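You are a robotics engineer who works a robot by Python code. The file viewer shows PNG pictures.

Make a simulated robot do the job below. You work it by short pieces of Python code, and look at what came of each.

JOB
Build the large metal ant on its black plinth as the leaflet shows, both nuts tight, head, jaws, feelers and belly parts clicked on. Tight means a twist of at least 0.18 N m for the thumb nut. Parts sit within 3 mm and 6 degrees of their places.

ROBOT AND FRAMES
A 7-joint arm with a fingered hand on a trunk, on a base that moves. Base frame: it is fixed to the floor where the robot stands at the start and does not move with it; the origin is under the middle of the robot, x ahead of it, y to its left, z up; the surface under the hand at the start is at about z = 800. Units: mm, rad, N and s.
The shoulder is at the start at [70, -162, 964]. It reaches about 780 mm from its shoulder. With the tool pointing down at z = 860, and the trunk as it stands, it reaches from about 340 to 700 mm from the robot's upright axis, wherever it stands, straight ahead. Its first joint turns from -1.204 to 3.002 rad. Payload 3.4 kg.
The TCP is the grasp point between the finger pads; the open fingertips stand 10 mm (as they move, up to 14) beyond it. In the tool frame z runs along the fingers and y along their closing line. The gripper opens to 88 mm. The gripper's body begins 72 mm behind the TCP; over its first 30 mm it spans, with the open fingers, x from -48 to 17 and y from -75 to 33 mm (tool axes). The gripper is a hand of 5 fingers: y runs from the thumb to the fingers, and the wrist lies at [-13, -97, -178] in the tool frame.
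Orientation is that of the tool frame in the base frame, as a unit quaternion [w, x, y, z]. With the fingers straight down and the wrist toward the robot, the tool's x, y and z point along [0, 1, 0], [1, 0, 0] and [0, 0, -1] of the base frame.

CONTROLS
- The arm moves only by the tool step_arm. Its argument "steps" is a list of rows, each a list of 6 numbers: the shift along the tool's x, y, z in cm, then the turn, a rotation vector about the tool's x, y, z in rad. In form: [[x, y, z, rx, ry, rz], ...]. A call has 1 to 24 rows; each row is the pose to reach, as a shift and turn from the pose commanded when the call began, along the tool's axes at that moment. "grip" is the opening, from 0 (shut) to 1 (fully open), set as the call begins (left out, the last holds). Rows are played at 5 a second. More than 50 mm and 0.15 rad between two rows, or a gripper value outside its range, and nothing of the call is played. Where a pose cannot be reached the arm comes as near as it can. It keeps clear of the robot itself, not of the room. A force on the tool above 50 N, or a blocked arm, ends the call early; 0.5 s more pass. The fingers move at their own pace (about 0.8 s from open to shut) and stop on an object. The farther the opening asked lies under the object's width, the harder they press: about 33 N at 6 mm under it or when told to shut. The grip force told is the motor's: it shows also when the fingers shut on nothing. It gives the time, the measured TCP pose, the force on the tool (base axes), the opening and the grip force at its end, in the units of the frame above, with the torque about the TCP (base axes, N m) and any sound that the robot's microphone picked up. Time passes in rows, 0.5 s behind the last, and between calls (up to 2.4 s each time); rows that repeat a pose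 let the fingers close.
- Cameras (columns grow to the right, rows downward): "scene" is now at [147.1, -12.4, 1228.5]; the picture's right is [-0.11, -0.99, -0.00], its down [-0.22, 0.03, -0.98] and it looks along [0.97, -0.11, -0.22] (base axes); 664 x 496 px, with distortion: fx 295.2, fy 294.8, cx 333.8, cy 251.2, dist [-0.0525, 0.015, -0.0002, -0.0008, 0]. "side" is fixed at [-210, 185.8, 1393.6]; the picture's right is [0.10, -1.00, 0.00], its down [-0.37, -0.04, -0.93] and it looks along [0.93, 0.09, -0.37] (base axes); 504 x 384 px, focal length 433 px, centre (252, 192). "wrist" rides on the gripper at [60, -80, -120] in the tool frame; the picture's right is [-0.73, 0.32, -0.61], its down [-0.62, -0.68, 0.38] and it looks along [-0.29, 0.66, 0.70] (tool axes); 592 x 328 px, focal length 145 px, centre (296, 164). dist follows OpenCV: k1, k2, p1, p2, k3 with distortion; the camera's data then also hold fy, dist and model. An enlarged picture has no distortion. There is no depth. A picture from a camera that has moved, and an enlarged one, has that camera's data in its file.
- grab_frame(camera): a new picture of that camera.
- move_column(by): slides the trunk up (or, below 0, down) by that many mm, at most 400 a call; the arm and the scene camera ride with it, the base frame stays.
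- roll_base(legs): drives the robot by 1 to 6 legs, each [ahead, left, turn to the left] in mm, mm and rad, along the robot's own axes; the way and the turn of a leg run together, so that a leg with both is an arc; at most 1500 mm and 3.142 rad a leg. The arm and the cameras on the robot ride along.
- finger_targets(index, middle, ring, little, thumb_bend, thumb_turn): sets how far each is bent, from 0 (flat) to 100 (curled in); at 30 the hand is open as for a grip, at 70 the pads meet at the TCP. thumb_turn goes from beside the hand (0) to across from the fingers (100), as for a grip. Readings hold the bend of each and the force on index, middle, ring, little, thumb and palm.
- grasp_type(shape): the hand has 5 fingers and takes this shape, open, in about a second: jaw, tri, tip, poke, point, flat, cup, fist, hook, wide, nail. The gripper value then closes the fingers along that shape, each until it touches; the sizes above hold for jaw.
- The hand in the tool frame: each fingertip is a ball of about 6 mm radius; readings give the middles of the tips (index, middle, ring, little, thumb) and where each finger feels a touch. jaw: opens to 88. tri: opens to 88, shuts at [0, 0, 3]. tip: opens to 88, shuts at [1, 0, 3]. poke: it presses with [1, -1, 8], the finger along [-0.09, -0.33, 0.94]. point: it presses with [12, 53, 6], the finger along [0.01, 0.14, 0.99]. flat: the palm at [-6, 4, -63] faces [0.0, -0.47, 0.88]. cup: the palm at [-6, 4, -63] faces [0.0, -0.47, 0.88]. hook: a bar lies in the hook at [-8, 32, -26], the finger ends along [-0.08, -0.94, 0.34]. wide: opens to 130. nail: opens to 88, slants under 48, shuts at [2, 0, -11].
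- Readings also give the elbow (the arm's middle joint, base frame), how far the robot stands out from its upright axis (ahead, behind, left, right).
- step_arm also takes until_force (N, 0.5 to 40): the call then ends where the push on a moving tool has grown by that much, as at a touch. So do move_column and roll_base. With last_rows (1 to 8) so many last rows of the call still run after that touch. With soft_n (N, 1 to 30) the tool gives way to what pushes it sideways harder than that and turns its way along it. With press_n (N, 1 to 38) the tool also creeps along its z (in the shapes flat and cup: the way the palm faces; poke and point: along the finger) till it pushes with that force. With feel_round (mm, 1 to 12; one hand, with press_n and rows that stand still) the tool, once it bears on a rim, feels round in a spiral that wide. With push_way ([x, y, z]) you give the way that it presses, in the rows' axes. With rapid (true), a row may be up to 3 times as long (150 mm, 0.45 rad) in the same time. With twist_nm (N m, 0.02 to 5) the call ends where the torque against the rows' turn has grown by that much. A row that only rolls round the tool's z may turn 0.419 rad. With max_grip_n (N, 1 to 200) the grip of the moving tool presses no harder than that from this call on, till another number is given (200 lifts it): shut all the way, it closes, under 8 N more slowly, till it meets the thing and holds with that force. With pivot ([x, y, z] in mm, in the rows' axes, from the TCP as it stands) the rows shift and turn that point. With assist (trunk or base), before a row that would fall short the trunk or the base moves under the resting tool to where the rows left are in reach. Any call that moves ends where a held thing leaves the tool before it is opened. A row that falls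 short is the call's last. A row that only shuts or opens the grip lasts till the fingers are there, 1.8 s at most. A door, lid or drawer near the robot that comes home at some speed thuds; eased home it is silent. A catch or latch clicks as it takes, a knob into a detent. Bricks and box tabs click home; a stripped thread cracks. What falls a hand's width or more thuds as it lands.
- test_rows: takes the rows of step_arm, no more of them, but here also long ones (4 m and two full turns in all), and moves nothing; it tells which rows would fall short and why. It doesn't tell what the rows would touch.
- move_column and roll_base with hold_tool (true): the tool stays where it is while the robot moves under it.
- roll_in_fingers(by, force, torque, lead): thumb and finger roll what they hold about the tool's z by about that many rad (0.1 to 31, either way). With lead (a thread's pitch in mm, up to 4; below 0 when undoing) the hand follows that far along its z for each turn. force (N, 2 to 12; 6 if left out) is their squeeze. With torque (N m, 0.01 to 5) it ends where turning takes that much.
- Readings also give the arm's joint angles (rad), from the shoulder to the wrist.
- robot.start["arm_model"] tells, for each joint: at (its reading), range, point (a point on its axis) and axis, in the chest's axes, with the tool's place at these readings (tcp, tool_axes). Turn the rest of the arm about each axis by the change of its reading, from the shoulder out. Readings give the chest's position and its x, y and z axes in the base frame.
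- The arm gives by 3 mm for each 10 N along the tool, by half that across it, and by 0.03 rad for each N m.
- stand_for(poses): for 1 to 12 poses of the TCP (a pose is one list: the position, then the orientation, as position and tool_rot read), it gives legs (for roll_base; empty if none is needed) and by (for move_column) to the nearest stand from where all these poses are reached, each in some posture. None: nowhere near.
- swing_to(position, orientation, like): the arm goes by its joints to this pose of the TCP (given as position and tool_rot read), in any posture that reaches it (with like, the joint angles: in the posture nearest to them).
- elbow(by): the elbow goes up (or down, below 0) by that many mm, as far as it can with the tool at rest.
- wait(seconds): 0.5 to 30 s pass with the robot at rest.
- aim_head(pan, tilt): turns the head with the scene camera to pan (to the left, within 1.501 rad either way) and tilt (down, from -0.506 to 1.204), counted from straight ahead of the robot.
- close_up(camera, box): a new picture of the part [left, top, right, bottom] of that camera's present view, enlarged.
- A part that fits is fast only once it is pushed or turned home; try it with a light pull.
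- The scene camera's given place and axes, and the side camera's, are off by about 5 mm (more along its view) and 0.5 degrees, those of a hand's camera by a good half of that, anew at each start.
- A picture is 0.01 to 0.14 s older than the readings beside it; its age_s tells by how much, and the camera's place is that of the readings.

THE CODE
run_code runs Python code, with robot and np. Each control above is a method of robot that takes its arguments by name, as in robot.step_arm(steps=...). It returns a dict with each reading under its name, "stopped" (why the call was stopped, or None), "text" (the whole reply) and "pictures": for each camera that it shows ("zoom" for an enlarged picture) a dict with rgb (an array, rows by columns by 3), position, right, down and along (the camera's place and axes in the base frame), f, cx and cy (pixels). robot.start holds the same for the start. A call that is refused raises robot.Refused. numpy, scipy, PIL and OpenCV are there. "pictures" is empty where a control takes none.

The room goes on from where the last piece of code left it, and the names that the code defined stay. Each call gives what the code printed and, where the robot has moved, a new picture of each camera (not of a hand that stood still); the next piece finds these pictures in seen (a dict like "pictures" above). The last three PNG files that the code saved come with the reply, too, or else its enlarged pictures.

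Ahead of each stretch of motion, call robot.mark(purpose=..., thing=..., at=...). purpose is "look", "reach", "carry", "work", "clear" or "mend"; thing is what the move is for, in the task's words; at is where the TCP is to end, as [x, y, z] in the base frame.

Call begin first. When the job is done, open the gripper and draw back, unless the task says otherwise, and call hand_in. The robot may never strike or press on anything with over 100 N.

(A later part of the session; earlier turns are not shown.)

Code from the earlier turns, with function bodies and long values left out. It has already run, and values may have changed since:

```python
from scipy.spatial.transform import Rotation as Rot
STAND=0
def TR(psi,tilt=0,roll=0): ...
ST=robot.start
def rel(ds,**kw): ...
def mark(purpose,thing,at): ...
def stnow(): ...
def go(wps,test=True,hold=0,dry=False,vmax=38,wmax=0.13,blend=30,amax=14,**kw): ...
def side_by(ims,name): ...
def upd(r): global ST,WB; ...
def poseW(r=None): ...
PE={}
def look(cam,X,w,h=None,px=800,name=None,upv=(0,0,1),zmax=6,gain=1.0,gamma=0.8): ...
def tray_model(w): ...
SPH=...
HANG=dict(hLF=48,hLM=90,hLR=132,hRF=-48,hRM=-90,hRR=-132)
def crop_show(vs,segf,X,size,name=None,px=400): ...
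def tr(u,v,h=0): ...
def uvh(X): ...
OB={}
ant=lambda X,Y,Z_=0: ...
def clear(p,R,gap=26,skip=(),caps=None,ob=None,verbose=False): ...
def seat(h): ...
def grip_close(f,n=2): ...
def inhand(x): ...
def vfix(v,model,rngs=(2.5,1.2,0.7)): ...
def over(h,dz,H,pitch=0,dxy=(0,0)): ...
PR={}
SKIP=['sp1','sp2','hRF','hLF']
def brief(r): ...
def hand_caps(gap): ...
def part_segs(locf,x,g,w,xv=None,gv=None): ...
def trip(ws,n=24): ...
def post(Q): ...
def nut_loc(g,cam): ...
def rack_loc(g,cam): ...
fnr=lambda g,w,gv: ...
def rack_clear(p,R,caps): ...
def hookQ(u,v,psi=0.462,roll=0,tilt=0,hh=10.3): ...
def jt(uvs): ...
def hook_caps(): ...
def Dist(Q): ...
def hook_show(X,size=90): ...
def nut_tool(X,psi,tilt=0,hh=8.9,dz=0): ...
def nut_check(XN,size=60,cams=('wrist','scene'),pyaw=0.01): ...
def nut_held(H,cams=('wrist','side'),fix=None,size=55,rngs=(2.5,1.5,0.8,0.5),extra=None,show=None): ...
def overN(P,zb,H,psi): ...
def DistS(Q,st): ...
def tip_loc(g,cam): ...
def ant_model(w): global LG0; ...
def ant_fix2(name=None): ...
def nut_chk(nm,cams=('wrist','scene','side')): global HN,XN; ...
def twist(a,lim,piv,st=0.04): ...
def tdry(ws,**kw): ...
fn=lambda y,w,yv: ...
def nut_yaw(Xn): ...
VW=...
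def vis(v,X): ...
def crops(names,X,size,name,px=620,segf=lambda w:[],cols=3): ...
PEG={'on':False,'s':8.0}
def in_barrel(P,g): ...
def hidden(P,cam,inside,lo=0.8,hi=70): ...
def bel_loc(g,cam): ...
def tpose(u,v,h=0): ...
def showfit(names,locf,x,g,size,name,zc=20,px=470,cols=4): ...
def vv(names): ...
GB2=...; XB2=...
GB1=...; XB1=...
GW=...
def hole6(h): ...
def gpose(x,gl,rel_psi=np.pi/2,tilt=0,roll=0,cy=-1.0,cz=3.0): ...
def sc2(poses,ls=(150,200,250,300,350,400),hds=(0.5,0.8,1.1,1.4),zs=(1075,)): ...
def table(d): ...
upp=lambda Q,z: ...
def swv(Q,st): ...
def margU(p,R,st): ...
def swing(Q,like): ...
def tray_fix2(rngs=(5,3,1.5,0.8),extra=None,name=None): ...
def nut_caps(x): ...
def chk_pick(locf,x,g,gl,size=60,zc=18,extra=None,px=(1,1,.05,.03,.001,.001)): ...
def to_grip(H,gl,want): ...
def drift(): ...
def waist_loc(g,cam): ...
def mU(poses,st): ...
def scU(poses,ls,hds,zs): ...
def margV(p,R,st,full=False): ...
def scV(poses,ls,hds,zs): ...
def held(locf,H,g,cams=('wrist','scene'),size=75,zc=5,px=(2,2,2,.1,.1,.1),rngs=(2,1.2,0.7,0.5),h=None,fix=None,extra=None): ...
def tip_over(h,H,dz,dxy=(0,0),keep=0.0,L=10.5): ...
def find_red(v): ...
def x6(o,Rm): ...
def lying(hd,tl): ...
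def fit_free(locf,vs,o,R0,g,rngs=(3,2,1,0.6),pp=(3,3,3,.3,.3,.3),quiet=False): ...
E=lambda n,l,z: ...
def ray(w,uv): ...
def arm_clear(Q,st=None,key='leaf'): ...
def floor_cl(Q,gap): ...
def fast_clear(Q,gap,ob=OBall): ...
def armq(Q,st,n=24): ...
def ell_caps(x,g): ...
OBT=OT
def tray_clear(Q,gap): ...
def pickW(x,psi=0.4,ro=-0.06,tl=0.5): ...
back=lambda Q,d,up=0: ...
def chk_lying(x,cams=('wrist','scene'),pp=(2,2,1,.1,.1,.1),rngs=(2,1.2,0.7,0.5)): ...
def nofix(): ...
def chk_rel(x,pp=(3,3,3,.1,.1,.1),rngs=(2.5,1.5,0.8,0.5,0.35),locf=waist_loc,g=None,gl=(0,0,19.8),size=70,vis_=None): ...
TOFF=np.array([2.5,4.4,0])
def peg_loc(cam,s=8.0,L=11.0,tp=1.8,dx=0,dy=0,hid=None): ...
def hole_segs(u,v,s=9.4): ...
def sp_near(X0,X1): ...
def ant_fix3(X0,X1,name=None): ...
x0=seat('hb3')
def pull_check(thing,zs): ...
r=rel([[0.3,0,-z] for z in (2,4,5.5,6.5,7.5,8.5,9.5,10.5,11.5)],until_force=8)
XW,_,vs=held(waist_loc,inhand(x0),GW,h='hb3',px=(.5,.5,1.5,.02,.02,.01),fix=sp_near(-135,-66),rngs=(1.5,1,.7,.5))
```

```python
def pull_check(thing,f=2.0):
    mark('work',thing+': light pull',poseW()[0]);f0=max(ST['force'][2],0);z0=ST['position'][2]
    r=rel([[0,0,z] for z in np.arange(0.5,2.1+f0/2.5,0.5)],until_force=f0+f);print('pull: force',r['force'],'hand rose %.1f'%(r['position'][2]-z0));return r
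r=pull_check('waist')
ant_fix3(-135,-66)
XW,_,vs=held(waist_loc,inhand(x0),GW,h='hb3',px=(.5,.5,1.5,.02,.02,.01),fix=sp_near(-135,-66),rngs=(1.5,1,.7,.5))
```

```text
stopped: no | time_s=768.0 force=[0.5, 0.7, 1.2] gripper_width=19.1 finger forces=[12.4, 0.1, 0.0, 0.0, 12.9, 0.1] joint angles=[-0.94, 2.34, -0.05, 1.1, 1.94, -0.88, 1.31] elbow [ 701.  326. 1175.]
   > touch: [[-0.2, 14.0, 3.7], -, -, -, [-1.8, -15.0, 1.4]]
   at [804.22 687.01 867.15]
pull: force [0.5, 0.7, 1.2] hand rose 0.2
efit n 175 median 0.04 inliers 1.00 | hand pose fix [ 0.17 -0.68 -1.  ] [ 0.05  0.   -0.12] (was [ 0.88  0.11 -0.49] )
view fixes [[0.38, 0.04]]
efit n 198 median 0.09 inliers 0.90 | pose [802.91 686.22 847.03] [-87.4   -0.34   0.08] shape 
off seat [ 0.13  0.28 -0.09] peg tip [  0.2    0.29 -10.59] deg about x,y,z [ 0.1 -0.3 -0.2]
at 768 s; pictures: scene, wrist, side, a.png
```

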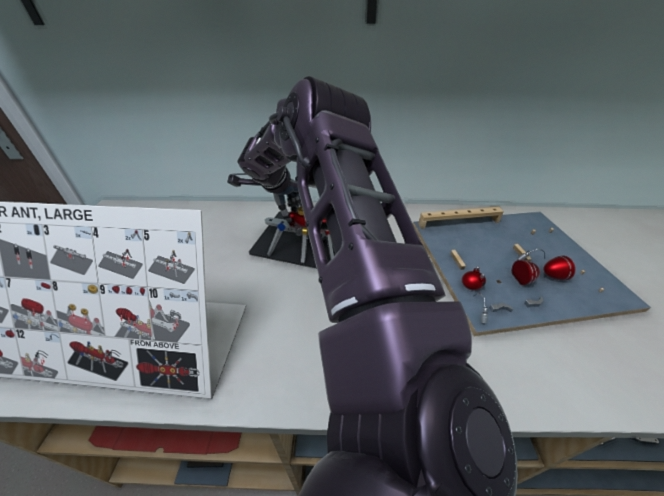

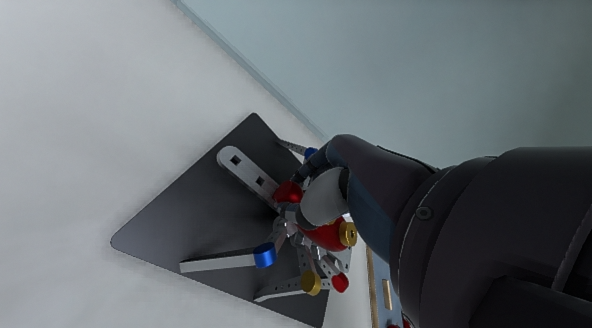

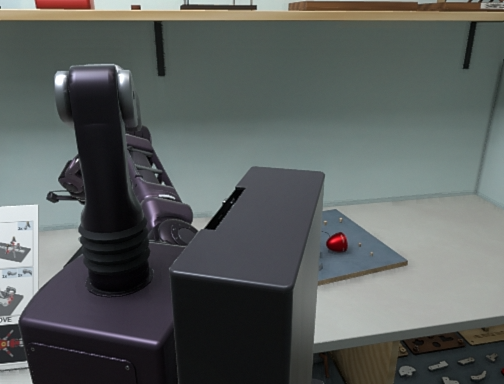

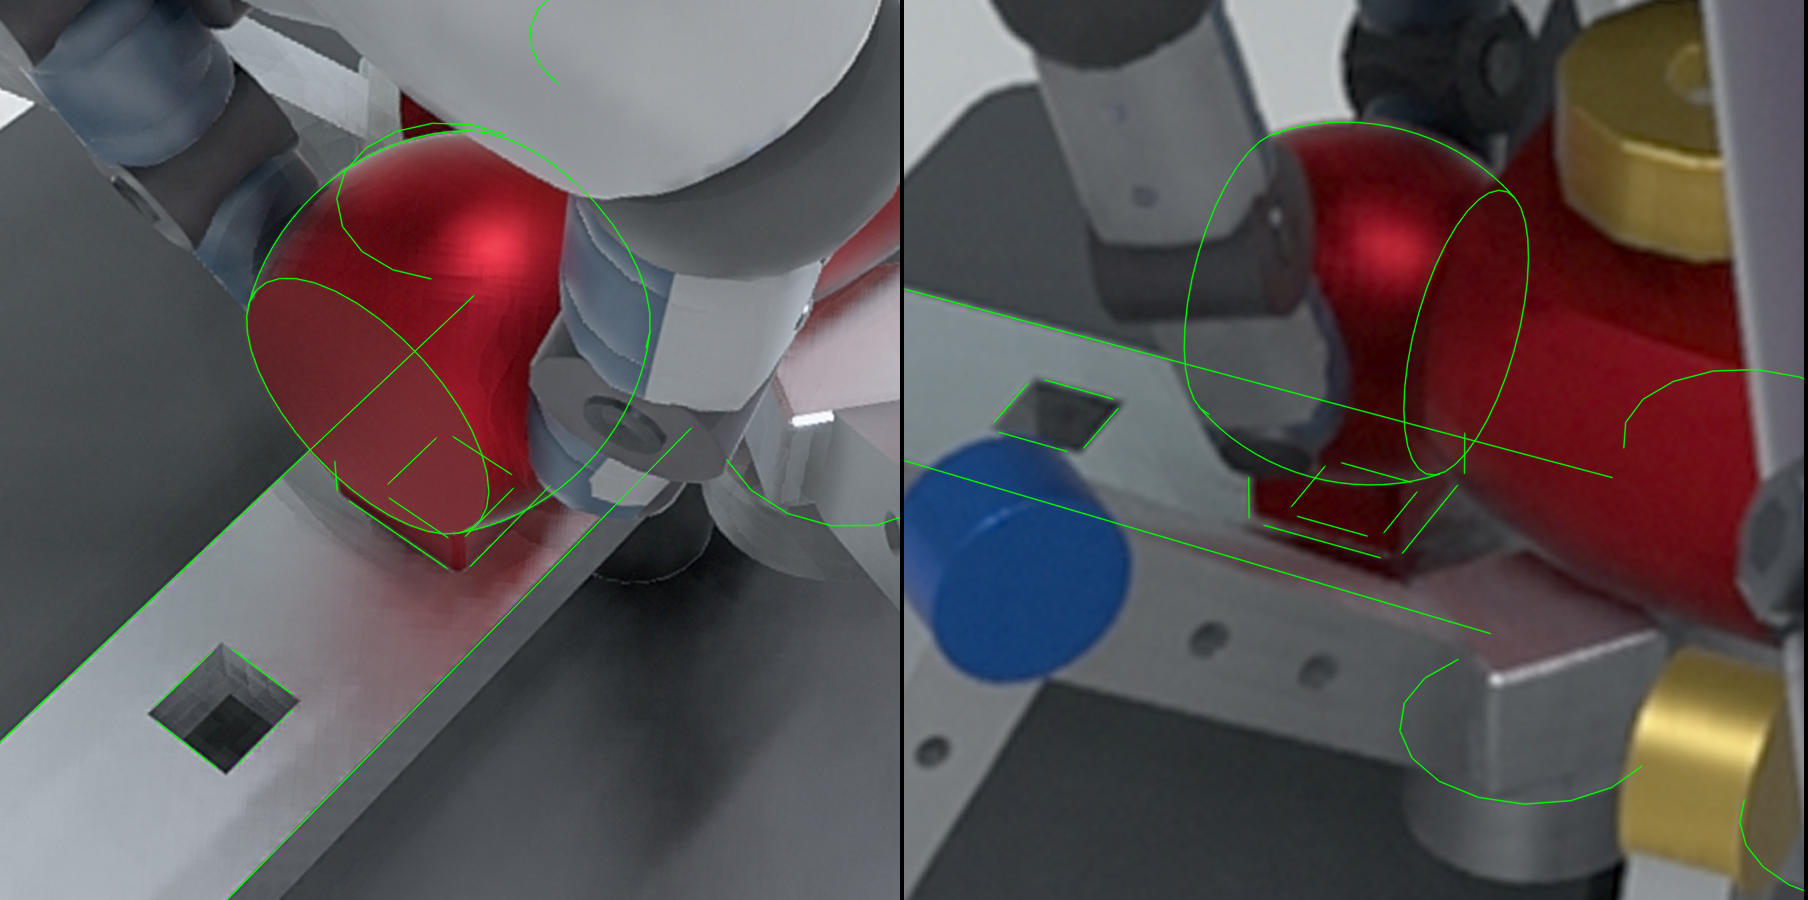

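```python
import inspect
print(OB['waist'],OB['bel1'],OB['B1'],OB['B2'], list(OBT.keys()))
print(SPH,HANG,XB1,XB2,GB1,GB2,GW)
vs_=[look('scene',ant(-56,0,15),260,200,px=1000,gamma=0.7),look('wrist',ant(-56,0,15),160,160,px=800,gamma=0.7)]
side_by([v['rgb'] for v in vs_],'a.png')
```

```text
[(array([787.55, 179.94, 836.06]), array([787.56, 179.95, 836.07]), 17)] [(array([829.85, 147.46, 840.91]), array([830.69, 121.07, 840.91]), 5), (array([829.44, 147.26, 845.48]), array([830.48, 120.97, 843.3 ]), 5), (array([828.22, 146.65, 849.87]), array([829.85, 120.65, 845.59]), 5), (array([826.25, 145.67, 853.9 ]), array([828.82, 120.14, 847.69]), 5), (array([823.6 , 144.35, 857.41]), array([827.44, 119.45, 849.52]), 5), (array([820.38, 142.75, 860.27]), array([825.76, 118.61, 851.01]), 5), (array([816.72, 140.93, 862.35]), array([823.84, 117.66, 852.1 ]), 5), (array([812.76, 138.95, 863.58]), array([821.78, 116.64, 852.74]), 5), (array([808.66, 136.91, 863.9 ]), array([819.64, 115.57, 852.91]), 5), (array([804.58, 134.89, 863.31]), array([817.51, 114.51, 852.6 ]), 5), (array([800.69, 132.95, 861.83]), array([815.48, 113.5 , 851.83]), 5), (array([797.14, 131.18, 859.51]), array([813.63, 112.58, 850.62]), 5), (array([794.07, 129.66, 856.45]), array([812.03, 111.78, 849.02]), 5), (array([791.61, 128.43, 852.77]), array([810.74, 111.15, 847.1 ]), 5), (array([789.86, 127.56, 848.62]), array([809.83, 110.69, 844.93]), 5), (array([788.87, 127.07, 844.16]), array([809.31, 110.43, 842.61]), 5)] [(array([825.57, 661.39, 853.3 ]), array([825.55, 661.36, 841.3 ]), 8), (array([825.57, 661.39, 853.3 ]), array([857.95, 693.8 , 877.08]), 7), (array([857.95, 693.8 , 877.08]), array([857.96, 693.81, 877.09]), 8.5), (array([857.95, 693.8 , 877.08]), array([882.04, 717.84, 822.62]), 6), (array([882.04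, 717.84, 822.62]), array([888.24, 724.03, 810.95]), 5)] [(array([782.39, 659.14, 853.3 ]), array([782.38, 659.11, 841.3 ]), 8), (array([782.39, 659.14, 853.3 ]), array([746.39, 687.41, 877.17]), 7), (array([746.39, 687.41, 877.17]), array([746.39, 687.41, 877.18]), 8.5), (array([746.39, 687.41, 877.17]), array([719.45, 708.38, 822.78]), 6), (array([719.45, 708.38, 822.78]), array([712.53, 713.78, 811.13]), 5)] ['head', 'bel1', 'bel2', 'fe1', 'fe2', 'jaws', 'bars']
{'hb1': (-117.2, 0), 'hb2': (-84.2, 0), 'hb3': (-56.2, 0), 'hH': (75.8, 0), 'hJL': (113, 14), 'hJR': (113, -14), 'hLF': (30, 22.1), 'hLM': (0, 22.1), 'hLR': (-30, 22.1), 'hRF': (30, -22.1), 'hRM': (0, -22.1), 'hRR': (-30, -22.1), 'sp1': (-24, 0), 'sp2': (24, 0)} {'hLF': 48, 'hLM': 90, 'hLR': 132, 'hRF': -48, 'hRM': -90, 'hRR': -132, 'hb1': 0, 'hb2': 0, 'hb3': 0, 'hH': 0, 'hJL': 0, 'hJR': 0} [814.73 126.59 815.91  -1.11  -0.    -0.  ] [850.18  54.94 815.91  -1.11   0.01   0.  ] [-16.75  17.23 -17.58  43.37  28.04  21.75   0.  ] [-33.53  14.85  23.37  56.96  28.39  21.85   0.  ] [-9.84 10.05  0.08 17.15 14.8  19.83  0.  ]
at 768 s; pictures: a.png
```

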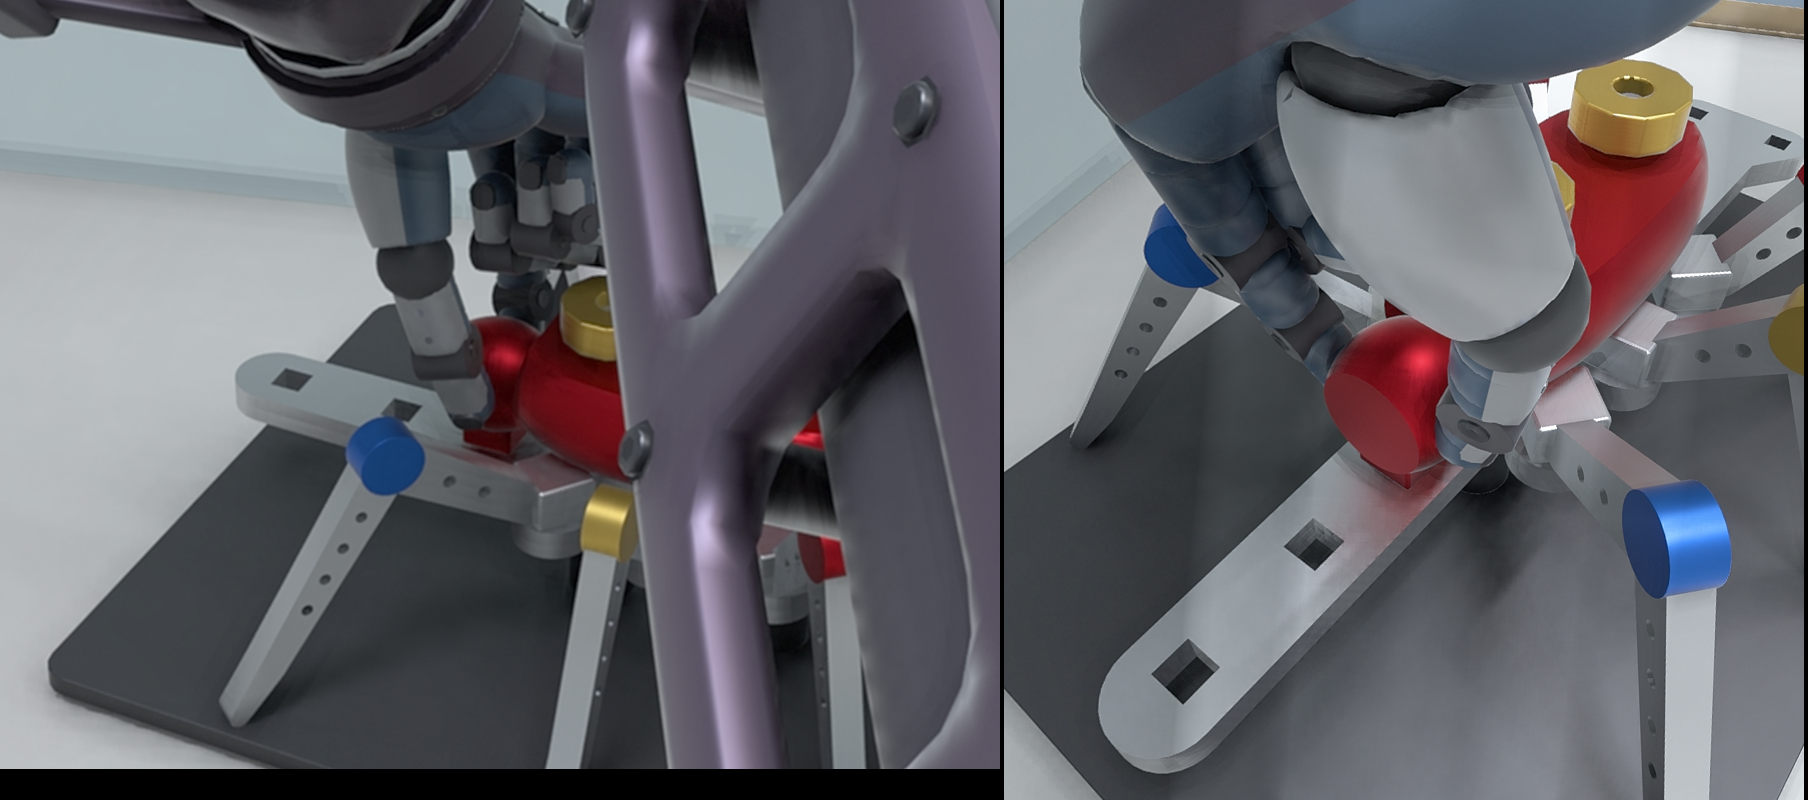

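```python
SKIP.append('hb3') if 'hb3' not in SKIP else None
OB['waist']=[(ant(-56.2,0,19.8),ant(-56.2,0.01,19.8),15)]
SHAPE='tri'
GL1=(-6.5,0,21.0)
Q1=gpose(XB1,GL1);print(Q1[0],uvh(Q1[0]))
for gap in (66,76,80): print(gap,clear(*Q1,gap=gap,ob=OBT,skip=('bel1',),verbose=True))
Qa=gpose(seat('hb2'),GL1)
for gap in (66,72,76): print(gap,clear(*Qa,gap=gap,skip=('bel1',),verbose=True))
print(hand_caps(66)[:6])
```

```text
[812.73 132.86 839.91] [168.45 116.17  24.  ]
66 [(12.9, 'floor'), (17.7, 'jaws'), (24.8, 'bel2')]
76 [(12.9, 'floor'), (13.4, 'jaws'), (24.0, 'bars')]
80 [(11.8, 'jaws'), (12.9, 'floor'), (23.5, 'bars')]
66 [(10.0, 'B1'), (17.2, 'nutR'), (18.3, 'waist')]
72 [(8.8, 'B1'), (17.2, 'nutR'), (17.8, 'B2')]
76 [(8.1, 'B1'), (17.1, 'B2'), (17.2, 'nutR')]
[(array([  0. , -33. ,   3.5]), array([  1.  , -40.25, -11.88]), 7.5), (array([  1.  , -40.25, -11.88]), array([  2.  , -38.  , -33.88]), 9), (array([  2.8, -34.4, -40.7]), array([  6, -20, -68]), 14), (array([ 7.4, 33. ,  3.2]), array([  7.52,  40.88, -12.25]), 6.5), (array([  7.52,  40.88, -12.25]), array([  7.7 ,  42.12, -31.88]), 8.5), (array([  7.7 ,  42.12, -31.88]), array([  8,  27, -70]), 9.5)]
at 768 s; pictures: none, as the robot has not moved
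```

```python
st=stnow();print(st)
TOFF=np.array(TOFF);offT=lambda Q:(Q[0]+TOFF,Q[1])
for t,ro in [(0,0),(-0.1,0),(-0.1,0.1),(0,0.1),(-0.2,0.1),(0.1,0)]:
    Q=gpose(XB1,GL1,tilt=t,roll=ro);A=gpose(seat('hb2'),GL1,tilt=t,roll=ro)
    print(t,ro,[margV(*upp(offT(Q),z),st,True) for z in (0,25,60)],[margV(*upp(A,z),st) for z in (0,25,60)])
p,R=poseW()
ws=[(p+[0,0,30],R),(p+[0,-10,75],R),(np.array([810,420,945.]),TR(0.35,-0.3,0.15)),(offT(Q1)[0]+[0,12,78],TR(0.46,-0.2,0.12))]
print(tdry(ws))
```

```text
(np.float64(244.22772136635746), np.float64(257.49516788886825), np.float64(1.418384296513369), 1073.8)
0 0 [(np.float64(0.24), [0.85, 2.28, -2.33, 1.26, -2.43, -0.59, -1.68], 495), (np.float64(0.26), [0.72, 2.28, -2.31, 1.27, -2.34, -0.65, -1.7], 493), (np.float64(0.26), [0.59, 2.3, -2.28, 1.28, -2.29, -0.73, -1.68], 492)] [0.22, 0.28, 0.34]
-0.1 0 [(np.float64(0.27), [0.75, 2.27, -2.29, 1.36, -2.22, -0.49, -1.91], 480), (np.float64(0.28), [0.62, 2.28, -2.27, 1.38, -2.15, -0.56, -1.9], 477), (np.float64(0.29), [0.4, 2.26, -2.28, 1.38, -1.99, -0.72, -1.92], 476)] [0.15, 0.21, 0.27]
-0.1 0.1 [(np.float64(0.32), [-0.24, 1.86, -2.24, 1.31, -1.43, -1.09, -1.96], 488), (np.float64(0.31), [0.51, 2.22, -2.26, 1.32, -2.24, -0.6, -1.73], 486), (np.float64(0.31), [0.39, 2.25, -2.23, 1.33, -2.21, -0.69, -1.7], 485)] [0.1, 0.16, 0.22]
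0 0.1 [(np.float64(0.23), [0.75, 2.21, -2.33, 1.2, -2.48, -0.65, -1.55], 504), (np.float64(0.3), [0.71, 2.26, -2.27, 1.21, -2.57, -0.67, -1.48], 502), (np.float64(0.28), [0.58, 2.28, -2.24, 1.21, -2.49, -0.75, -1.48], 502)] [0.18, 0.24, 0.3]
-0.2 0.1 [(np.float64(0.43), [-0.29, 1.92, -2.13, 1.41, -1.39, -0.96, -2.1], 472), (np.float64(0.39), [-0.23, 1.98, -2.18, 1.42, -1.47, -0.96, -2.07], 470), (np.float64(0.36), [-0.31, 2.02, -2.2, 1.43, -1.49, -1.05, -2.0], 470)] [0.0, 0.06, 0.12]
0.1 0 [(np.float64(0.2), [0.95, 2.28, -2.36, 1.14, -2.57, -0.71, -1.52], 511), (np.float64(0.22), [0.9, 2.32, -2.29, 1.16, -2.64, -0.72, -1.45], 509), (np.float64(0.25), [0.69, 2.29, -2.32, 1.17, -2.4, -0.84, -1.54], 508)] [0.29, 0.34, 0.4]
(18, 'every row is in reach')
at 768 s; pictures: scene, wrist, side
```

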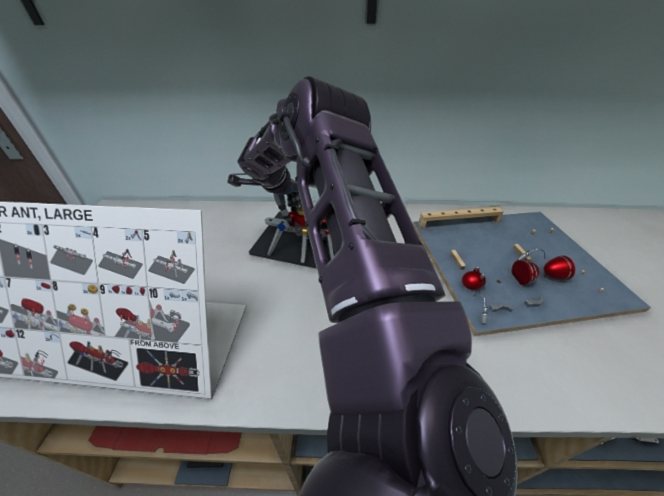

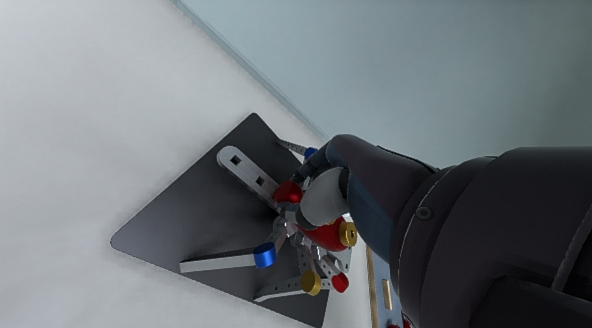

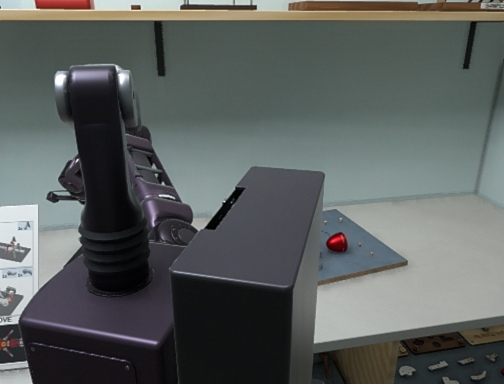

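```python
p,R=poseW()
for t,ro in [(0,0),(-0.05,0.0),(0,0.05)]:
    Q=offT(gpose(XB1,GL1,tilt=t,roll=ro));A=gpose(seat('hb2'),GL1,tilt=t,roll=ro)
    mid=(np.array([810,420,950.]),TR(0.35,-0.25,0.12))
    ws=[(p+[0,0,30],R),(p+[0,-10,75],R),mid,upp(Q,70),upp(Q,30),Q,upp(Q,22),(Q[0]+[0,20,80],TR(0.46,-0.2,0.12)),mid,upp(A,80),upp(A,22),A]
    print(t,ro,trip(ws))
    ws=[(p+[0,0,30],R),(p+[0,-10,75],R),mid,upp(Q,70),upp(Q,30),Q,upp(Q,22),upp(Q,80),(np.array([810,420,950.]),TR(0.25,t,ro)),upp(A,80),upp(A,22),A]
    print(t,ro,trip(ws))
```

```text
0 0 every row is in reach
0 0 every row is in reach
-0.05 0.0 every row is in reach
-0.05 0.0 every row is in reach
0 0.05 every row is in reach
0 0.05 every row is in reach
at 768 s; pictures: scene, wrist, side
```

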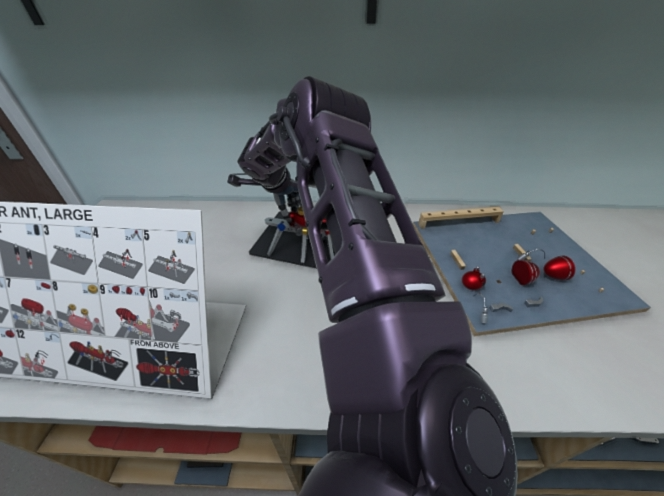

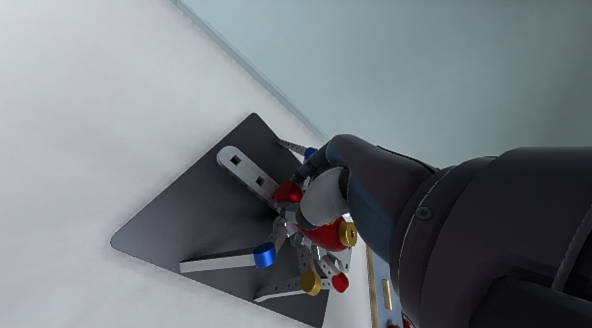

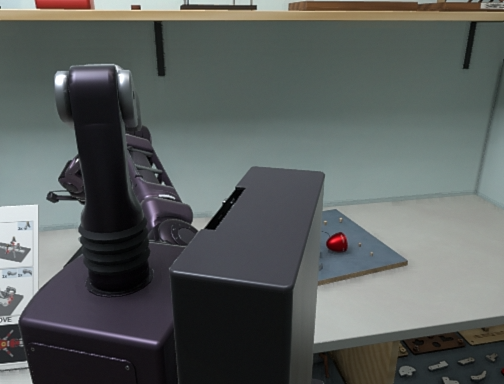

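```python
p,R=poseW();Q=offT(gpose(XB1,GL1))
mark('clear','waist (belly part)',p+[0,0,48])
r=rel([[0,0,0]]*2+[[0,0,z] for z in (4,13,28,48)],grip=34/88,max_grip_n=14)
if not r['stopped']:
    mark('reach','ringed belly part',upp(Q,62)[0])
    p,R=poseW()
    r=go([(p+[0,-12,32],R),(np.array([810,420,952.]),TR(0.27,-0.1,0.03)),(Q[0]+[0,25,92],TR(0.44,0,0)),upp(Q,62)],grip=70/88)
```

```text
stopped: no | time_s=770.5 force=[-0.6, 0.1, -0.2] gripper_width=33.4 finger forces=[0.0, 0.1, 0.1, 0.0, 0.0, 0.1] joint angles=[-0.81, 2.34, -0.06, 1.11, 1.94, -0.98, 1.25] elbow [ 696.  313. 1202.]
   at [804.72 686.7  916.6 ]
stopped: no | time_s=775.4 force=[0.0, 0.3, -0.5] gripper_width=71.4 finger forces=[0.0, 0.0, 0.0, 0.1, 0.1, 0.1] joint angles=[1.09, 2.57, -1.9, 1.32, 2.68, -0.61, -0.83] elbow [ 498.  -31. 1178.]
   at [814.64 137.84 903.29] off [-0.59  0.59  1.37] deg [ 0.25 -0.15 -0.14]
at 775 s; pictures: scene, wrist, side
```

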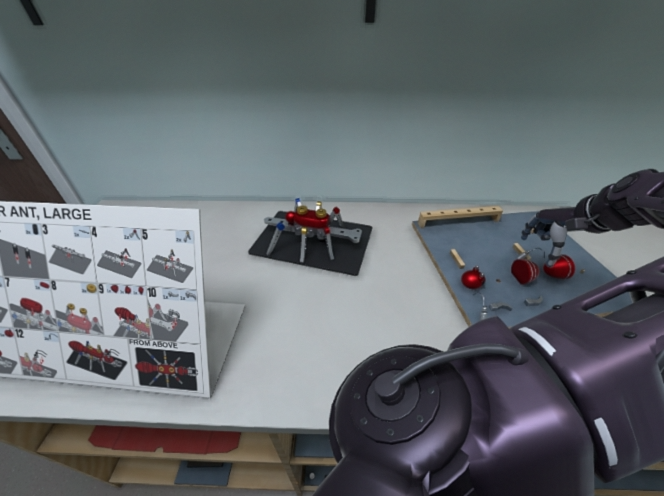

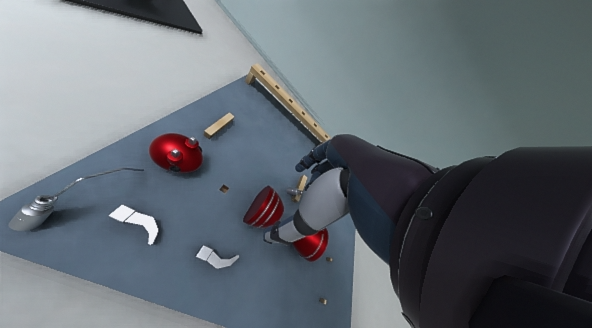

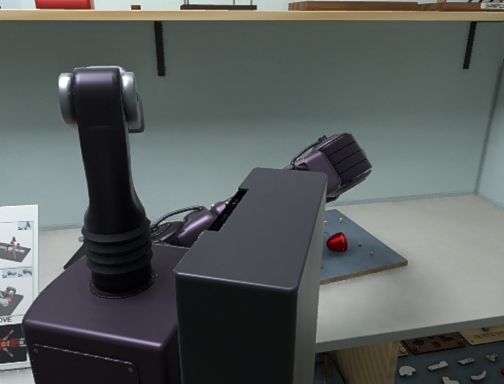

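```python
v=look('scene',ant(0,0,10),330,220,px=1500,gamma=0.7);print(vfix(v,ant_model));VW['W_ant']=v
crop_show([v],lambda w:ant_model(w)+part_segs(waist_loc,seat('hb3'),GW,w),ant(0,0,10),300,'b.png',px=1400)
PEG['on']=False
x,H=chk_pick(bel_loc,XB1,GB1,GL1,size=75,zc=22)
print(drift(),PE[tuple(np.round(ST['position'],0))+(STAND,)])
VW['W_head']=look('wrist',tr(50,115,22),110,110,px=1000,gamma=0.7)
VW['W_jaws']=look('wrist',tr(105,45,8),190,130,px=1400,gamma=0.7)
VW['W_fe1']=look('wrist',tr(30,50,15),170,170,px=1200,gamma=0.7)
VW['W_fe2']=look('wrist',tr(200,170,15),150,150,px=1000,gamma=0.7)
VW['Ws_head']=look('scene',tr(50,115,22),110,110,px=800,gamma=0.7)
VW['Ws_all']=look('scene',tr(120,90,12),330,250,px=1500,gamma=0.7)
side_by([VW[k]['rgb'] for k in ('W_head','W_jaws')],'c.png')
```

```text
[ 0.7  -0.97]
efit n 241 median 0.04 inliers 0.98 | hand pose fix [-2.28 -3.1  -0.71] [-0.01  0.03  0.12] (was [ 0.46  0.35 -0.41] )
efit n 205 median 0.05 inliers 0.97 | pose [814.72 126.58 815.94] [-63.53   0.04  -0.  ] shape 
in tool [-8.4 -1.3 87. ] tips [[-0.6, 39.4, 3.7], [-7.9, -2.7, -39.9], [0.0, -42.3, 2.7]]
grip point in tool [-1.8 -1.3 66. ] [174.95 115.15   0.02]
[-2.17 -3.17  0.  ] [-2.28 -3.1  -0.71]
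at 775 s; pictures: b.png, a.png, c.png
```

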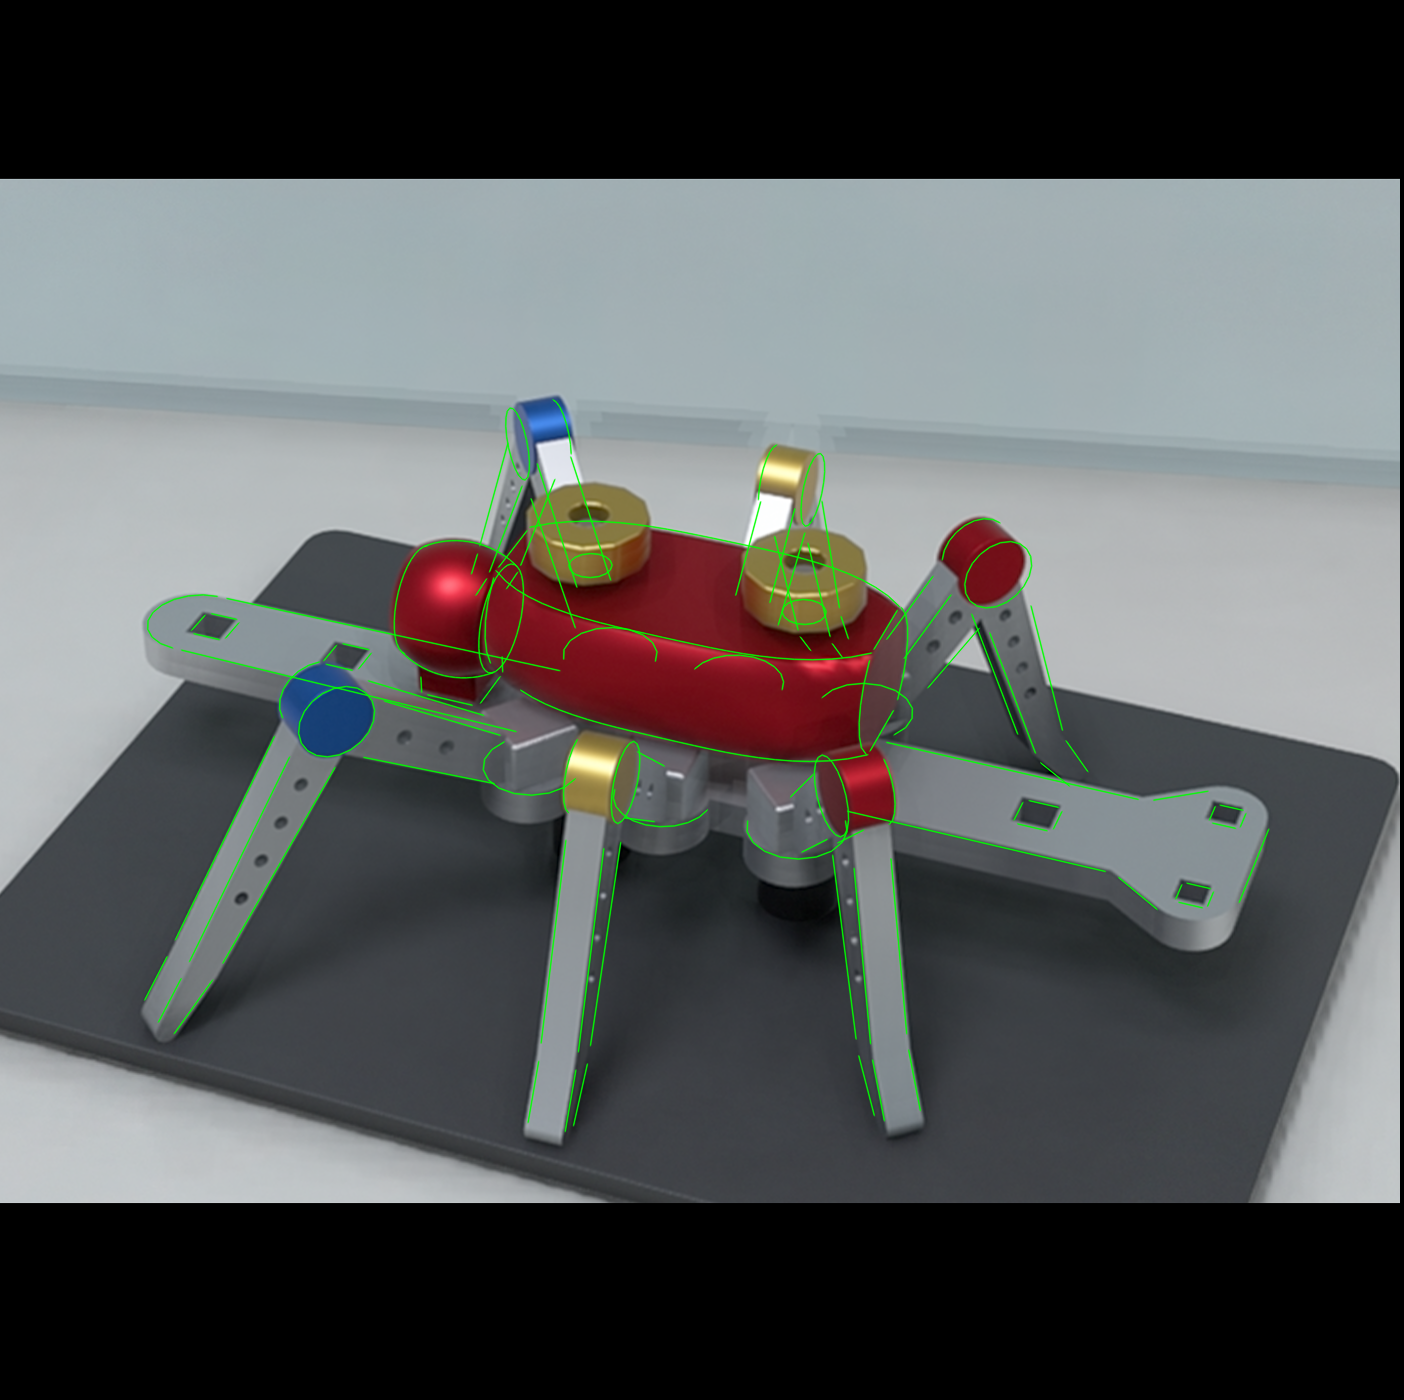

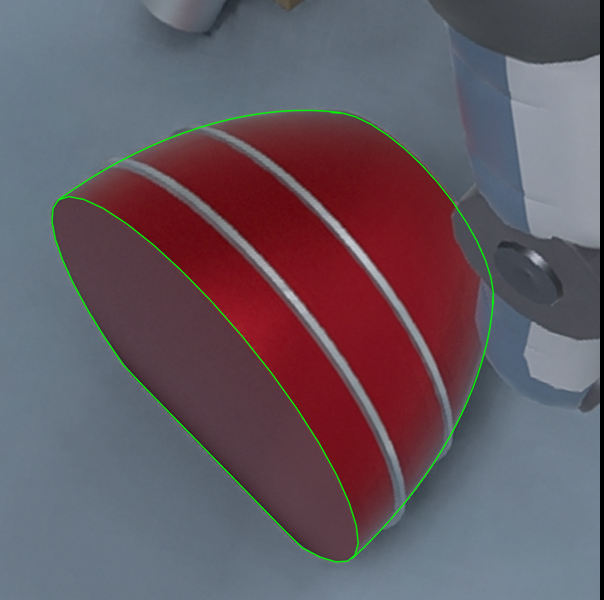

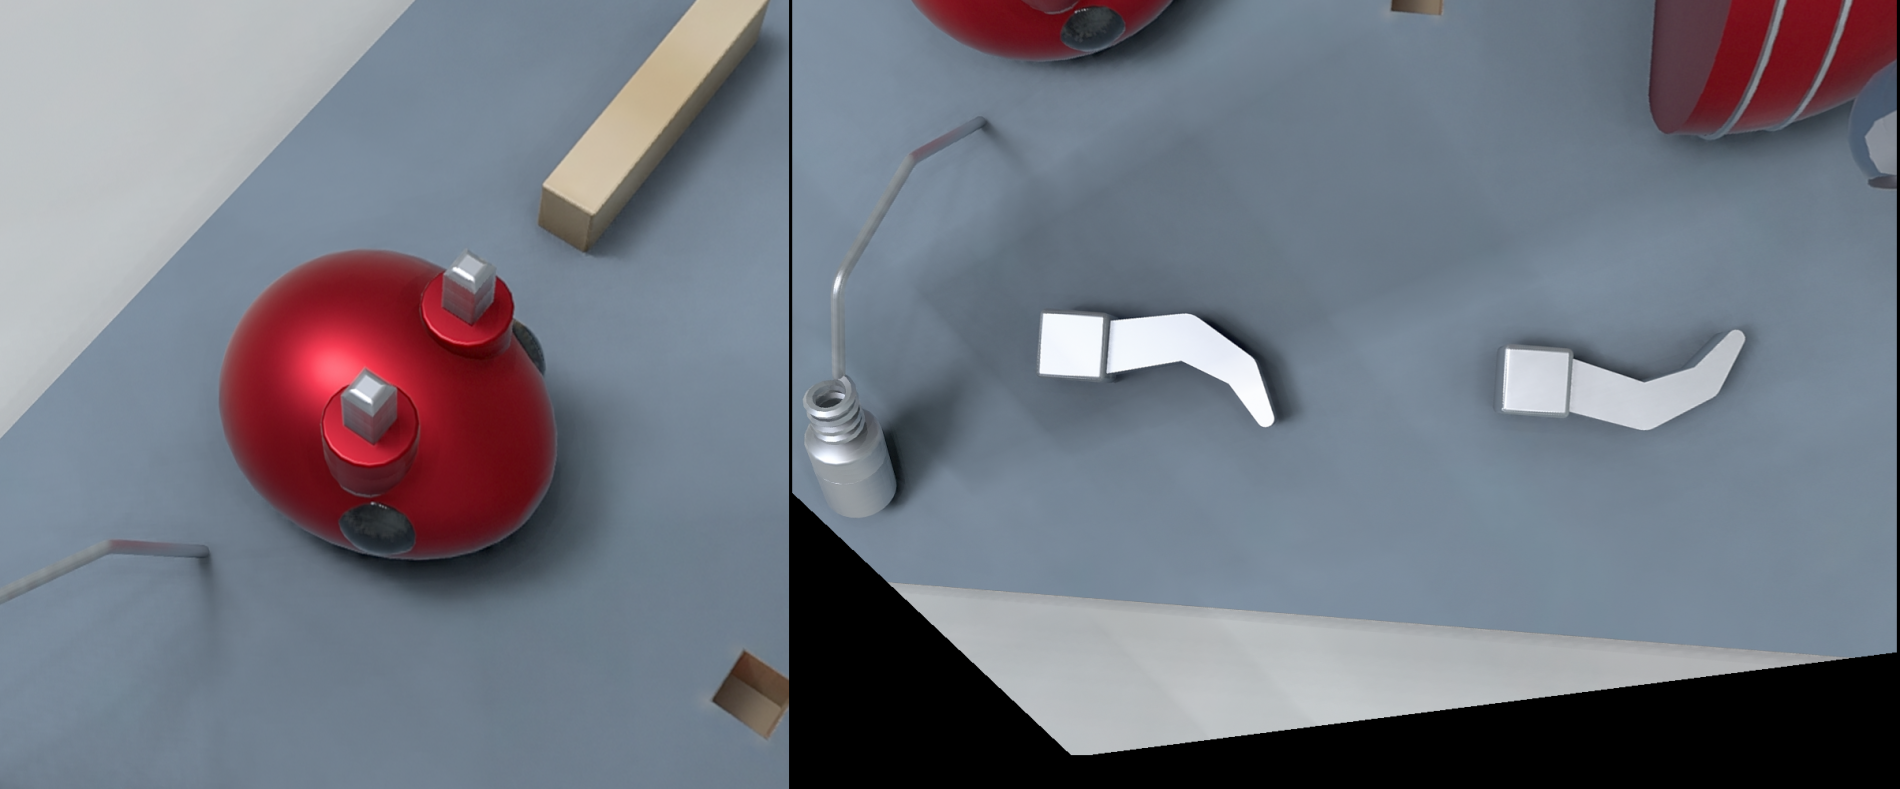

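```python
XB1=x.copy();Q=gpose(XB1,GL1);mark('reach','ringed belly part',Q[0])
kk=tuple(np.round(ST['position'],0))+(STAND,);pe,pr=PE[kk].copy(),PR[kk].copy()
r=upd(robot.grasp_type(shape='tri'));SHAPE='tri';brief(r)
kk=tuple(np.round(ST['position'],0))+(STAND,);PE[kk],PR[kk]=pe,pr;print(poseW()[0])
r=go([upp(Q,25),Q],grip=72/88,vmax=24,blend=8)
x,H=chk_pick(bel_loc,XB1,GB1,GL1,size=85,zc=22)
```

```text
stopped: no | time_s=776.2 force=[-0.6, 0.2, 0.2] gripper_width=80.5 finger forces=[0.1, 0.0, 0.0, 0.0, 0.1, 0.0] joint angles=[1.09, 2.56, -1.9, 1.32, 2.67, -0.61, -0.83] elbow [ 501.  -31. 1176.]
[812.12 134.81 902.69]
stopped: no | time_s=777.6 force=[-0.6, 0.1, -0.8] gripper_width=73.3 finger forces=[0.1, 0.1, 0.0, 0.0, 0.0, 0.0] joint angles=[1.27, 2.52, -2.0, 1.3, 2.54, -0.53, -0.81] elbow [ 504.  -44. 1132.]
   at [815.28 136.56 840.26] off [2.55 3.73 0.32] deg [-0.15 -0.16  0.03]
efit n 176 median 0.04 inliers 0.96 | hand pose fix [-2.39 -3.74 -0.83] [ 0.04 -0.02 -0.06] (was [ 0.24  0.44 -0.34] )
efit n 155 median 0.05 inliers 0.97 | pose [815.   126.54 815.98] [-63.49   0.11  -0.  ] shape 
in tool [-6.  -0.6 23.8] tips [[6.8, 41.8, 3.0], [-8.8, 41.5, 4.6], [0.3, -42.7, 3.3]]
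grip point in tool [ 0.3 -0.6  2.8] [175.11 115.39   0.07]
at 778 s; pictures: scene, wrist, side, a.png
```

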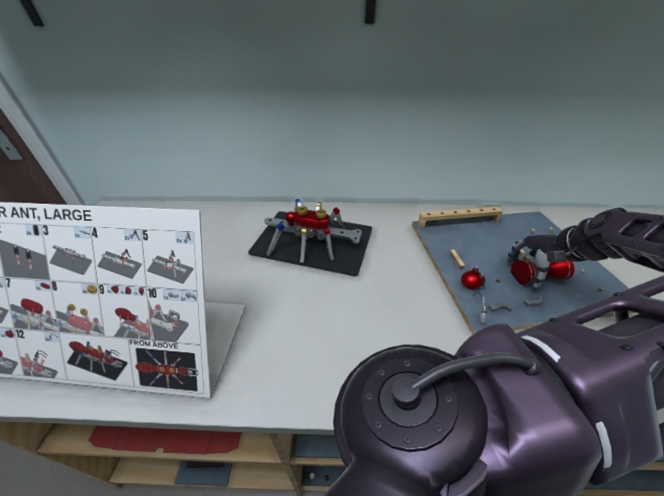

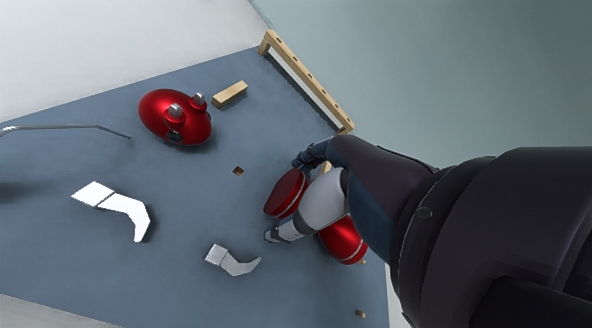

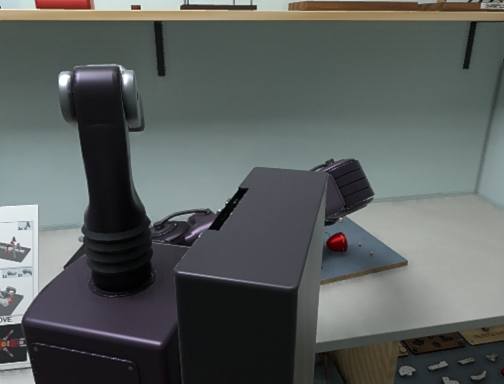

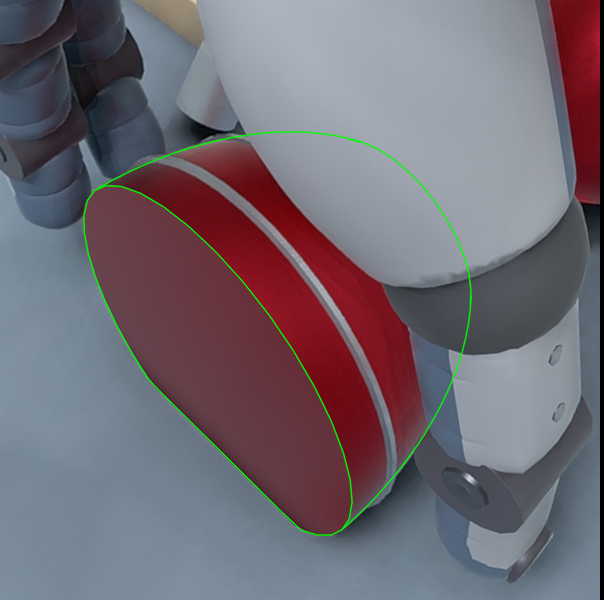

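```python
XB1=x.copy();H0=H;mark('reach','ringed belly part',poseW()[0])
r=grip_close(10);print(r['touch'],r['ft_torque'])
x,H=chk_pick(bel_loc,XB1,GB1,GL1,size=85,zc=22,px=(1.5,1.5,1,.05,.05,.05))
```

```text
stopped: no | time_s=779.1 force=[0.0, -0.5, 0.0] gripper_width=53.2 finger forces=[0.2, 1.3, 0.1, 0.0, 1.1, 0.0] joint angles=[1.27, 2.52, -2.0, 1.29, 2.54, -0.54, -0.81] elbow [ 503.  -43. 1132.]
   > mean force: [0.43, 0.31, 0.17]
   > touch: [[7.5, 25.2, 1.8], [-7.3, 22.4, 3.0], -, -, [1.7, -29.7, 4.1]]
   at [816.57 136.37 840.27]
stopped: no | time_s=780.0 force=[0.5, 0.1, -0.5] gripper_width=48.6 finger forces=[4.2, 4.6, 0.0, 0.0, 8.8, 0.0] joint angles=[1.27, 2.52, -2.0, 1.29, 2.54, -0.54, -0.81] elbow [ 499.  -44. 1131.]
   > mean force: [0.39, -0.18, 0.04]
   > touch: [[7.3, 25.4, 1.8], [-6.9, 22.3, 3.2], -, -, [0.5, -30.1, 4.1]]
   at [816.15 136.03 840.19]
[[8.3, 27.7, 2.4], [-7.8, 25.7, 3.1], [-21.4, -5.5, -51.6], [-30.0, -6.1, -56.3], [-0.3, -34.1, 2.4]]
[[7.3, 25.4, 1.8], [-6.9, 22.3, 3.2], None, None, [0.5, -30.1, 4.1]] [-0.03, 0.0, 0.0]
efit n 176 median 0.03 inliers 0.98 | hand pose fix [-2.89 -4.37 -0.45] [ 0.03 -0.04  0.04] (was [ 0.1  -0.42 -0.11] )
efit n 144 median 0.03 inliers 0.98 | pose [813.8  126.76 817.04] [-62.08   0.42   2.83] shape 
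in tool [-4.8 -1.9 22.8] tips [[8.3, 27.7, 2.4], [-7.8, 25.7, 3.1], [-0.3, -34.1, 2.4]]
grip point in tool [ 1.4 -3.1  1.8] [174.38 114.41   1.13]
at 780 s; pictures: scene, wrist, side, a.png
```

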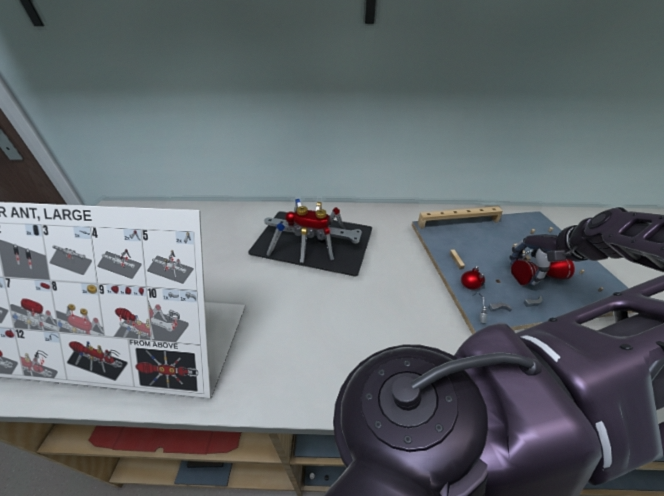

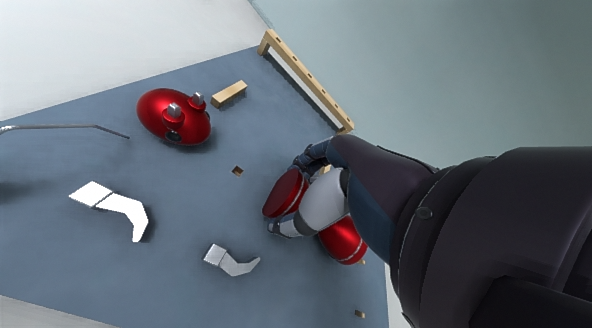

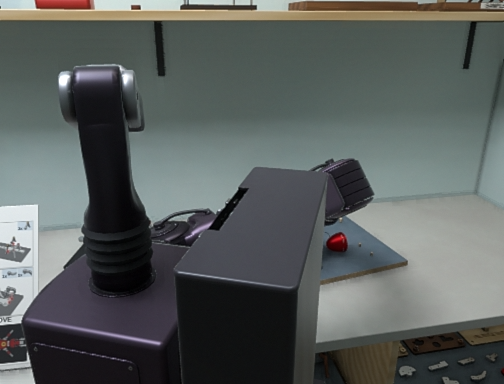

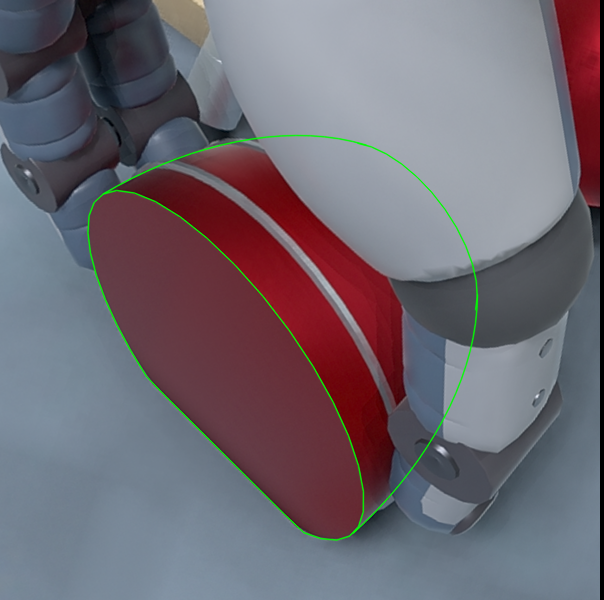

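```python
H1=H;d=drift();A=over('hb2',22,H1);mark('carry','ringed belly part',A[0])
r=rel([[0,0,z] for z in (2,6,13,20,24,24,24)]);print(r['touch'],r['fingertips'],r['ft_torque'])
PEG['on']=True
tray_fix2()
x,H,vs=held(bel_loc,H1,GB1,size=85,zc=15,fix=tray_model,extra=lambda w:hole_segs(175,115.2))
print(np.round(H[0],1),np.round(H1[0],1),np.degrees(Rot.from_matrix(H1[1].T@H[1]).as_rotvec()))
```

```text
stopped: no | time_s=781.9 force=[0.1, 0.0, -1.2] gripper_width=48.5 finger forces=[4.4, 4.5, 0.1, 0.1, 8.7, 0.0] joint angles=[1.21, 2.54, -1.95, 1.31, 2.54, -0.57, -0.78] elbow [ 499.  -38. 1149.]
   > mean force: [-0.07, 0.04, -0.43]
   > touch: [[7.6, 23.5, 2.6], [-6.6, 21.5, 2.9], -, -, [1.5, -29.3, 4.8]]
   at [815.24 136.74 865.59]
[[7.6, 23.5, 2.6], [-6.6, 21.5, 2.9], None, None, [1.5, -29.3, 4.8]] [[6.9, 27.9, 4.9], [-8.1, 25.3, 2.7], [-21.5, -4.0, -54.3], [-31.4, -4.7, -59.9], [-0.3, -34.1, 2.4]] [0.01, 0.0, 0.02]
efit n 199 median 0.04 inliers 0.99 | hand pose fix [-1.33 -3.7  -0.94] [-0.02 -0.06 -0.08] (was [ 0.82  0.12 -0.21] )
view fixes [[0.58, 0.97]]
efit n 205 median 0.05 inliers 0.94 | pose [813.12 127.18 841.75] [-62.41  -0.12   1.5 ] shape 
[-4.9 -2.7 23.1] [-4.8 -1.9 22.8] [-1.32 -0.59 -0.3 ]
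at 782 s; pictures: scene, wrist, side, a.png
```

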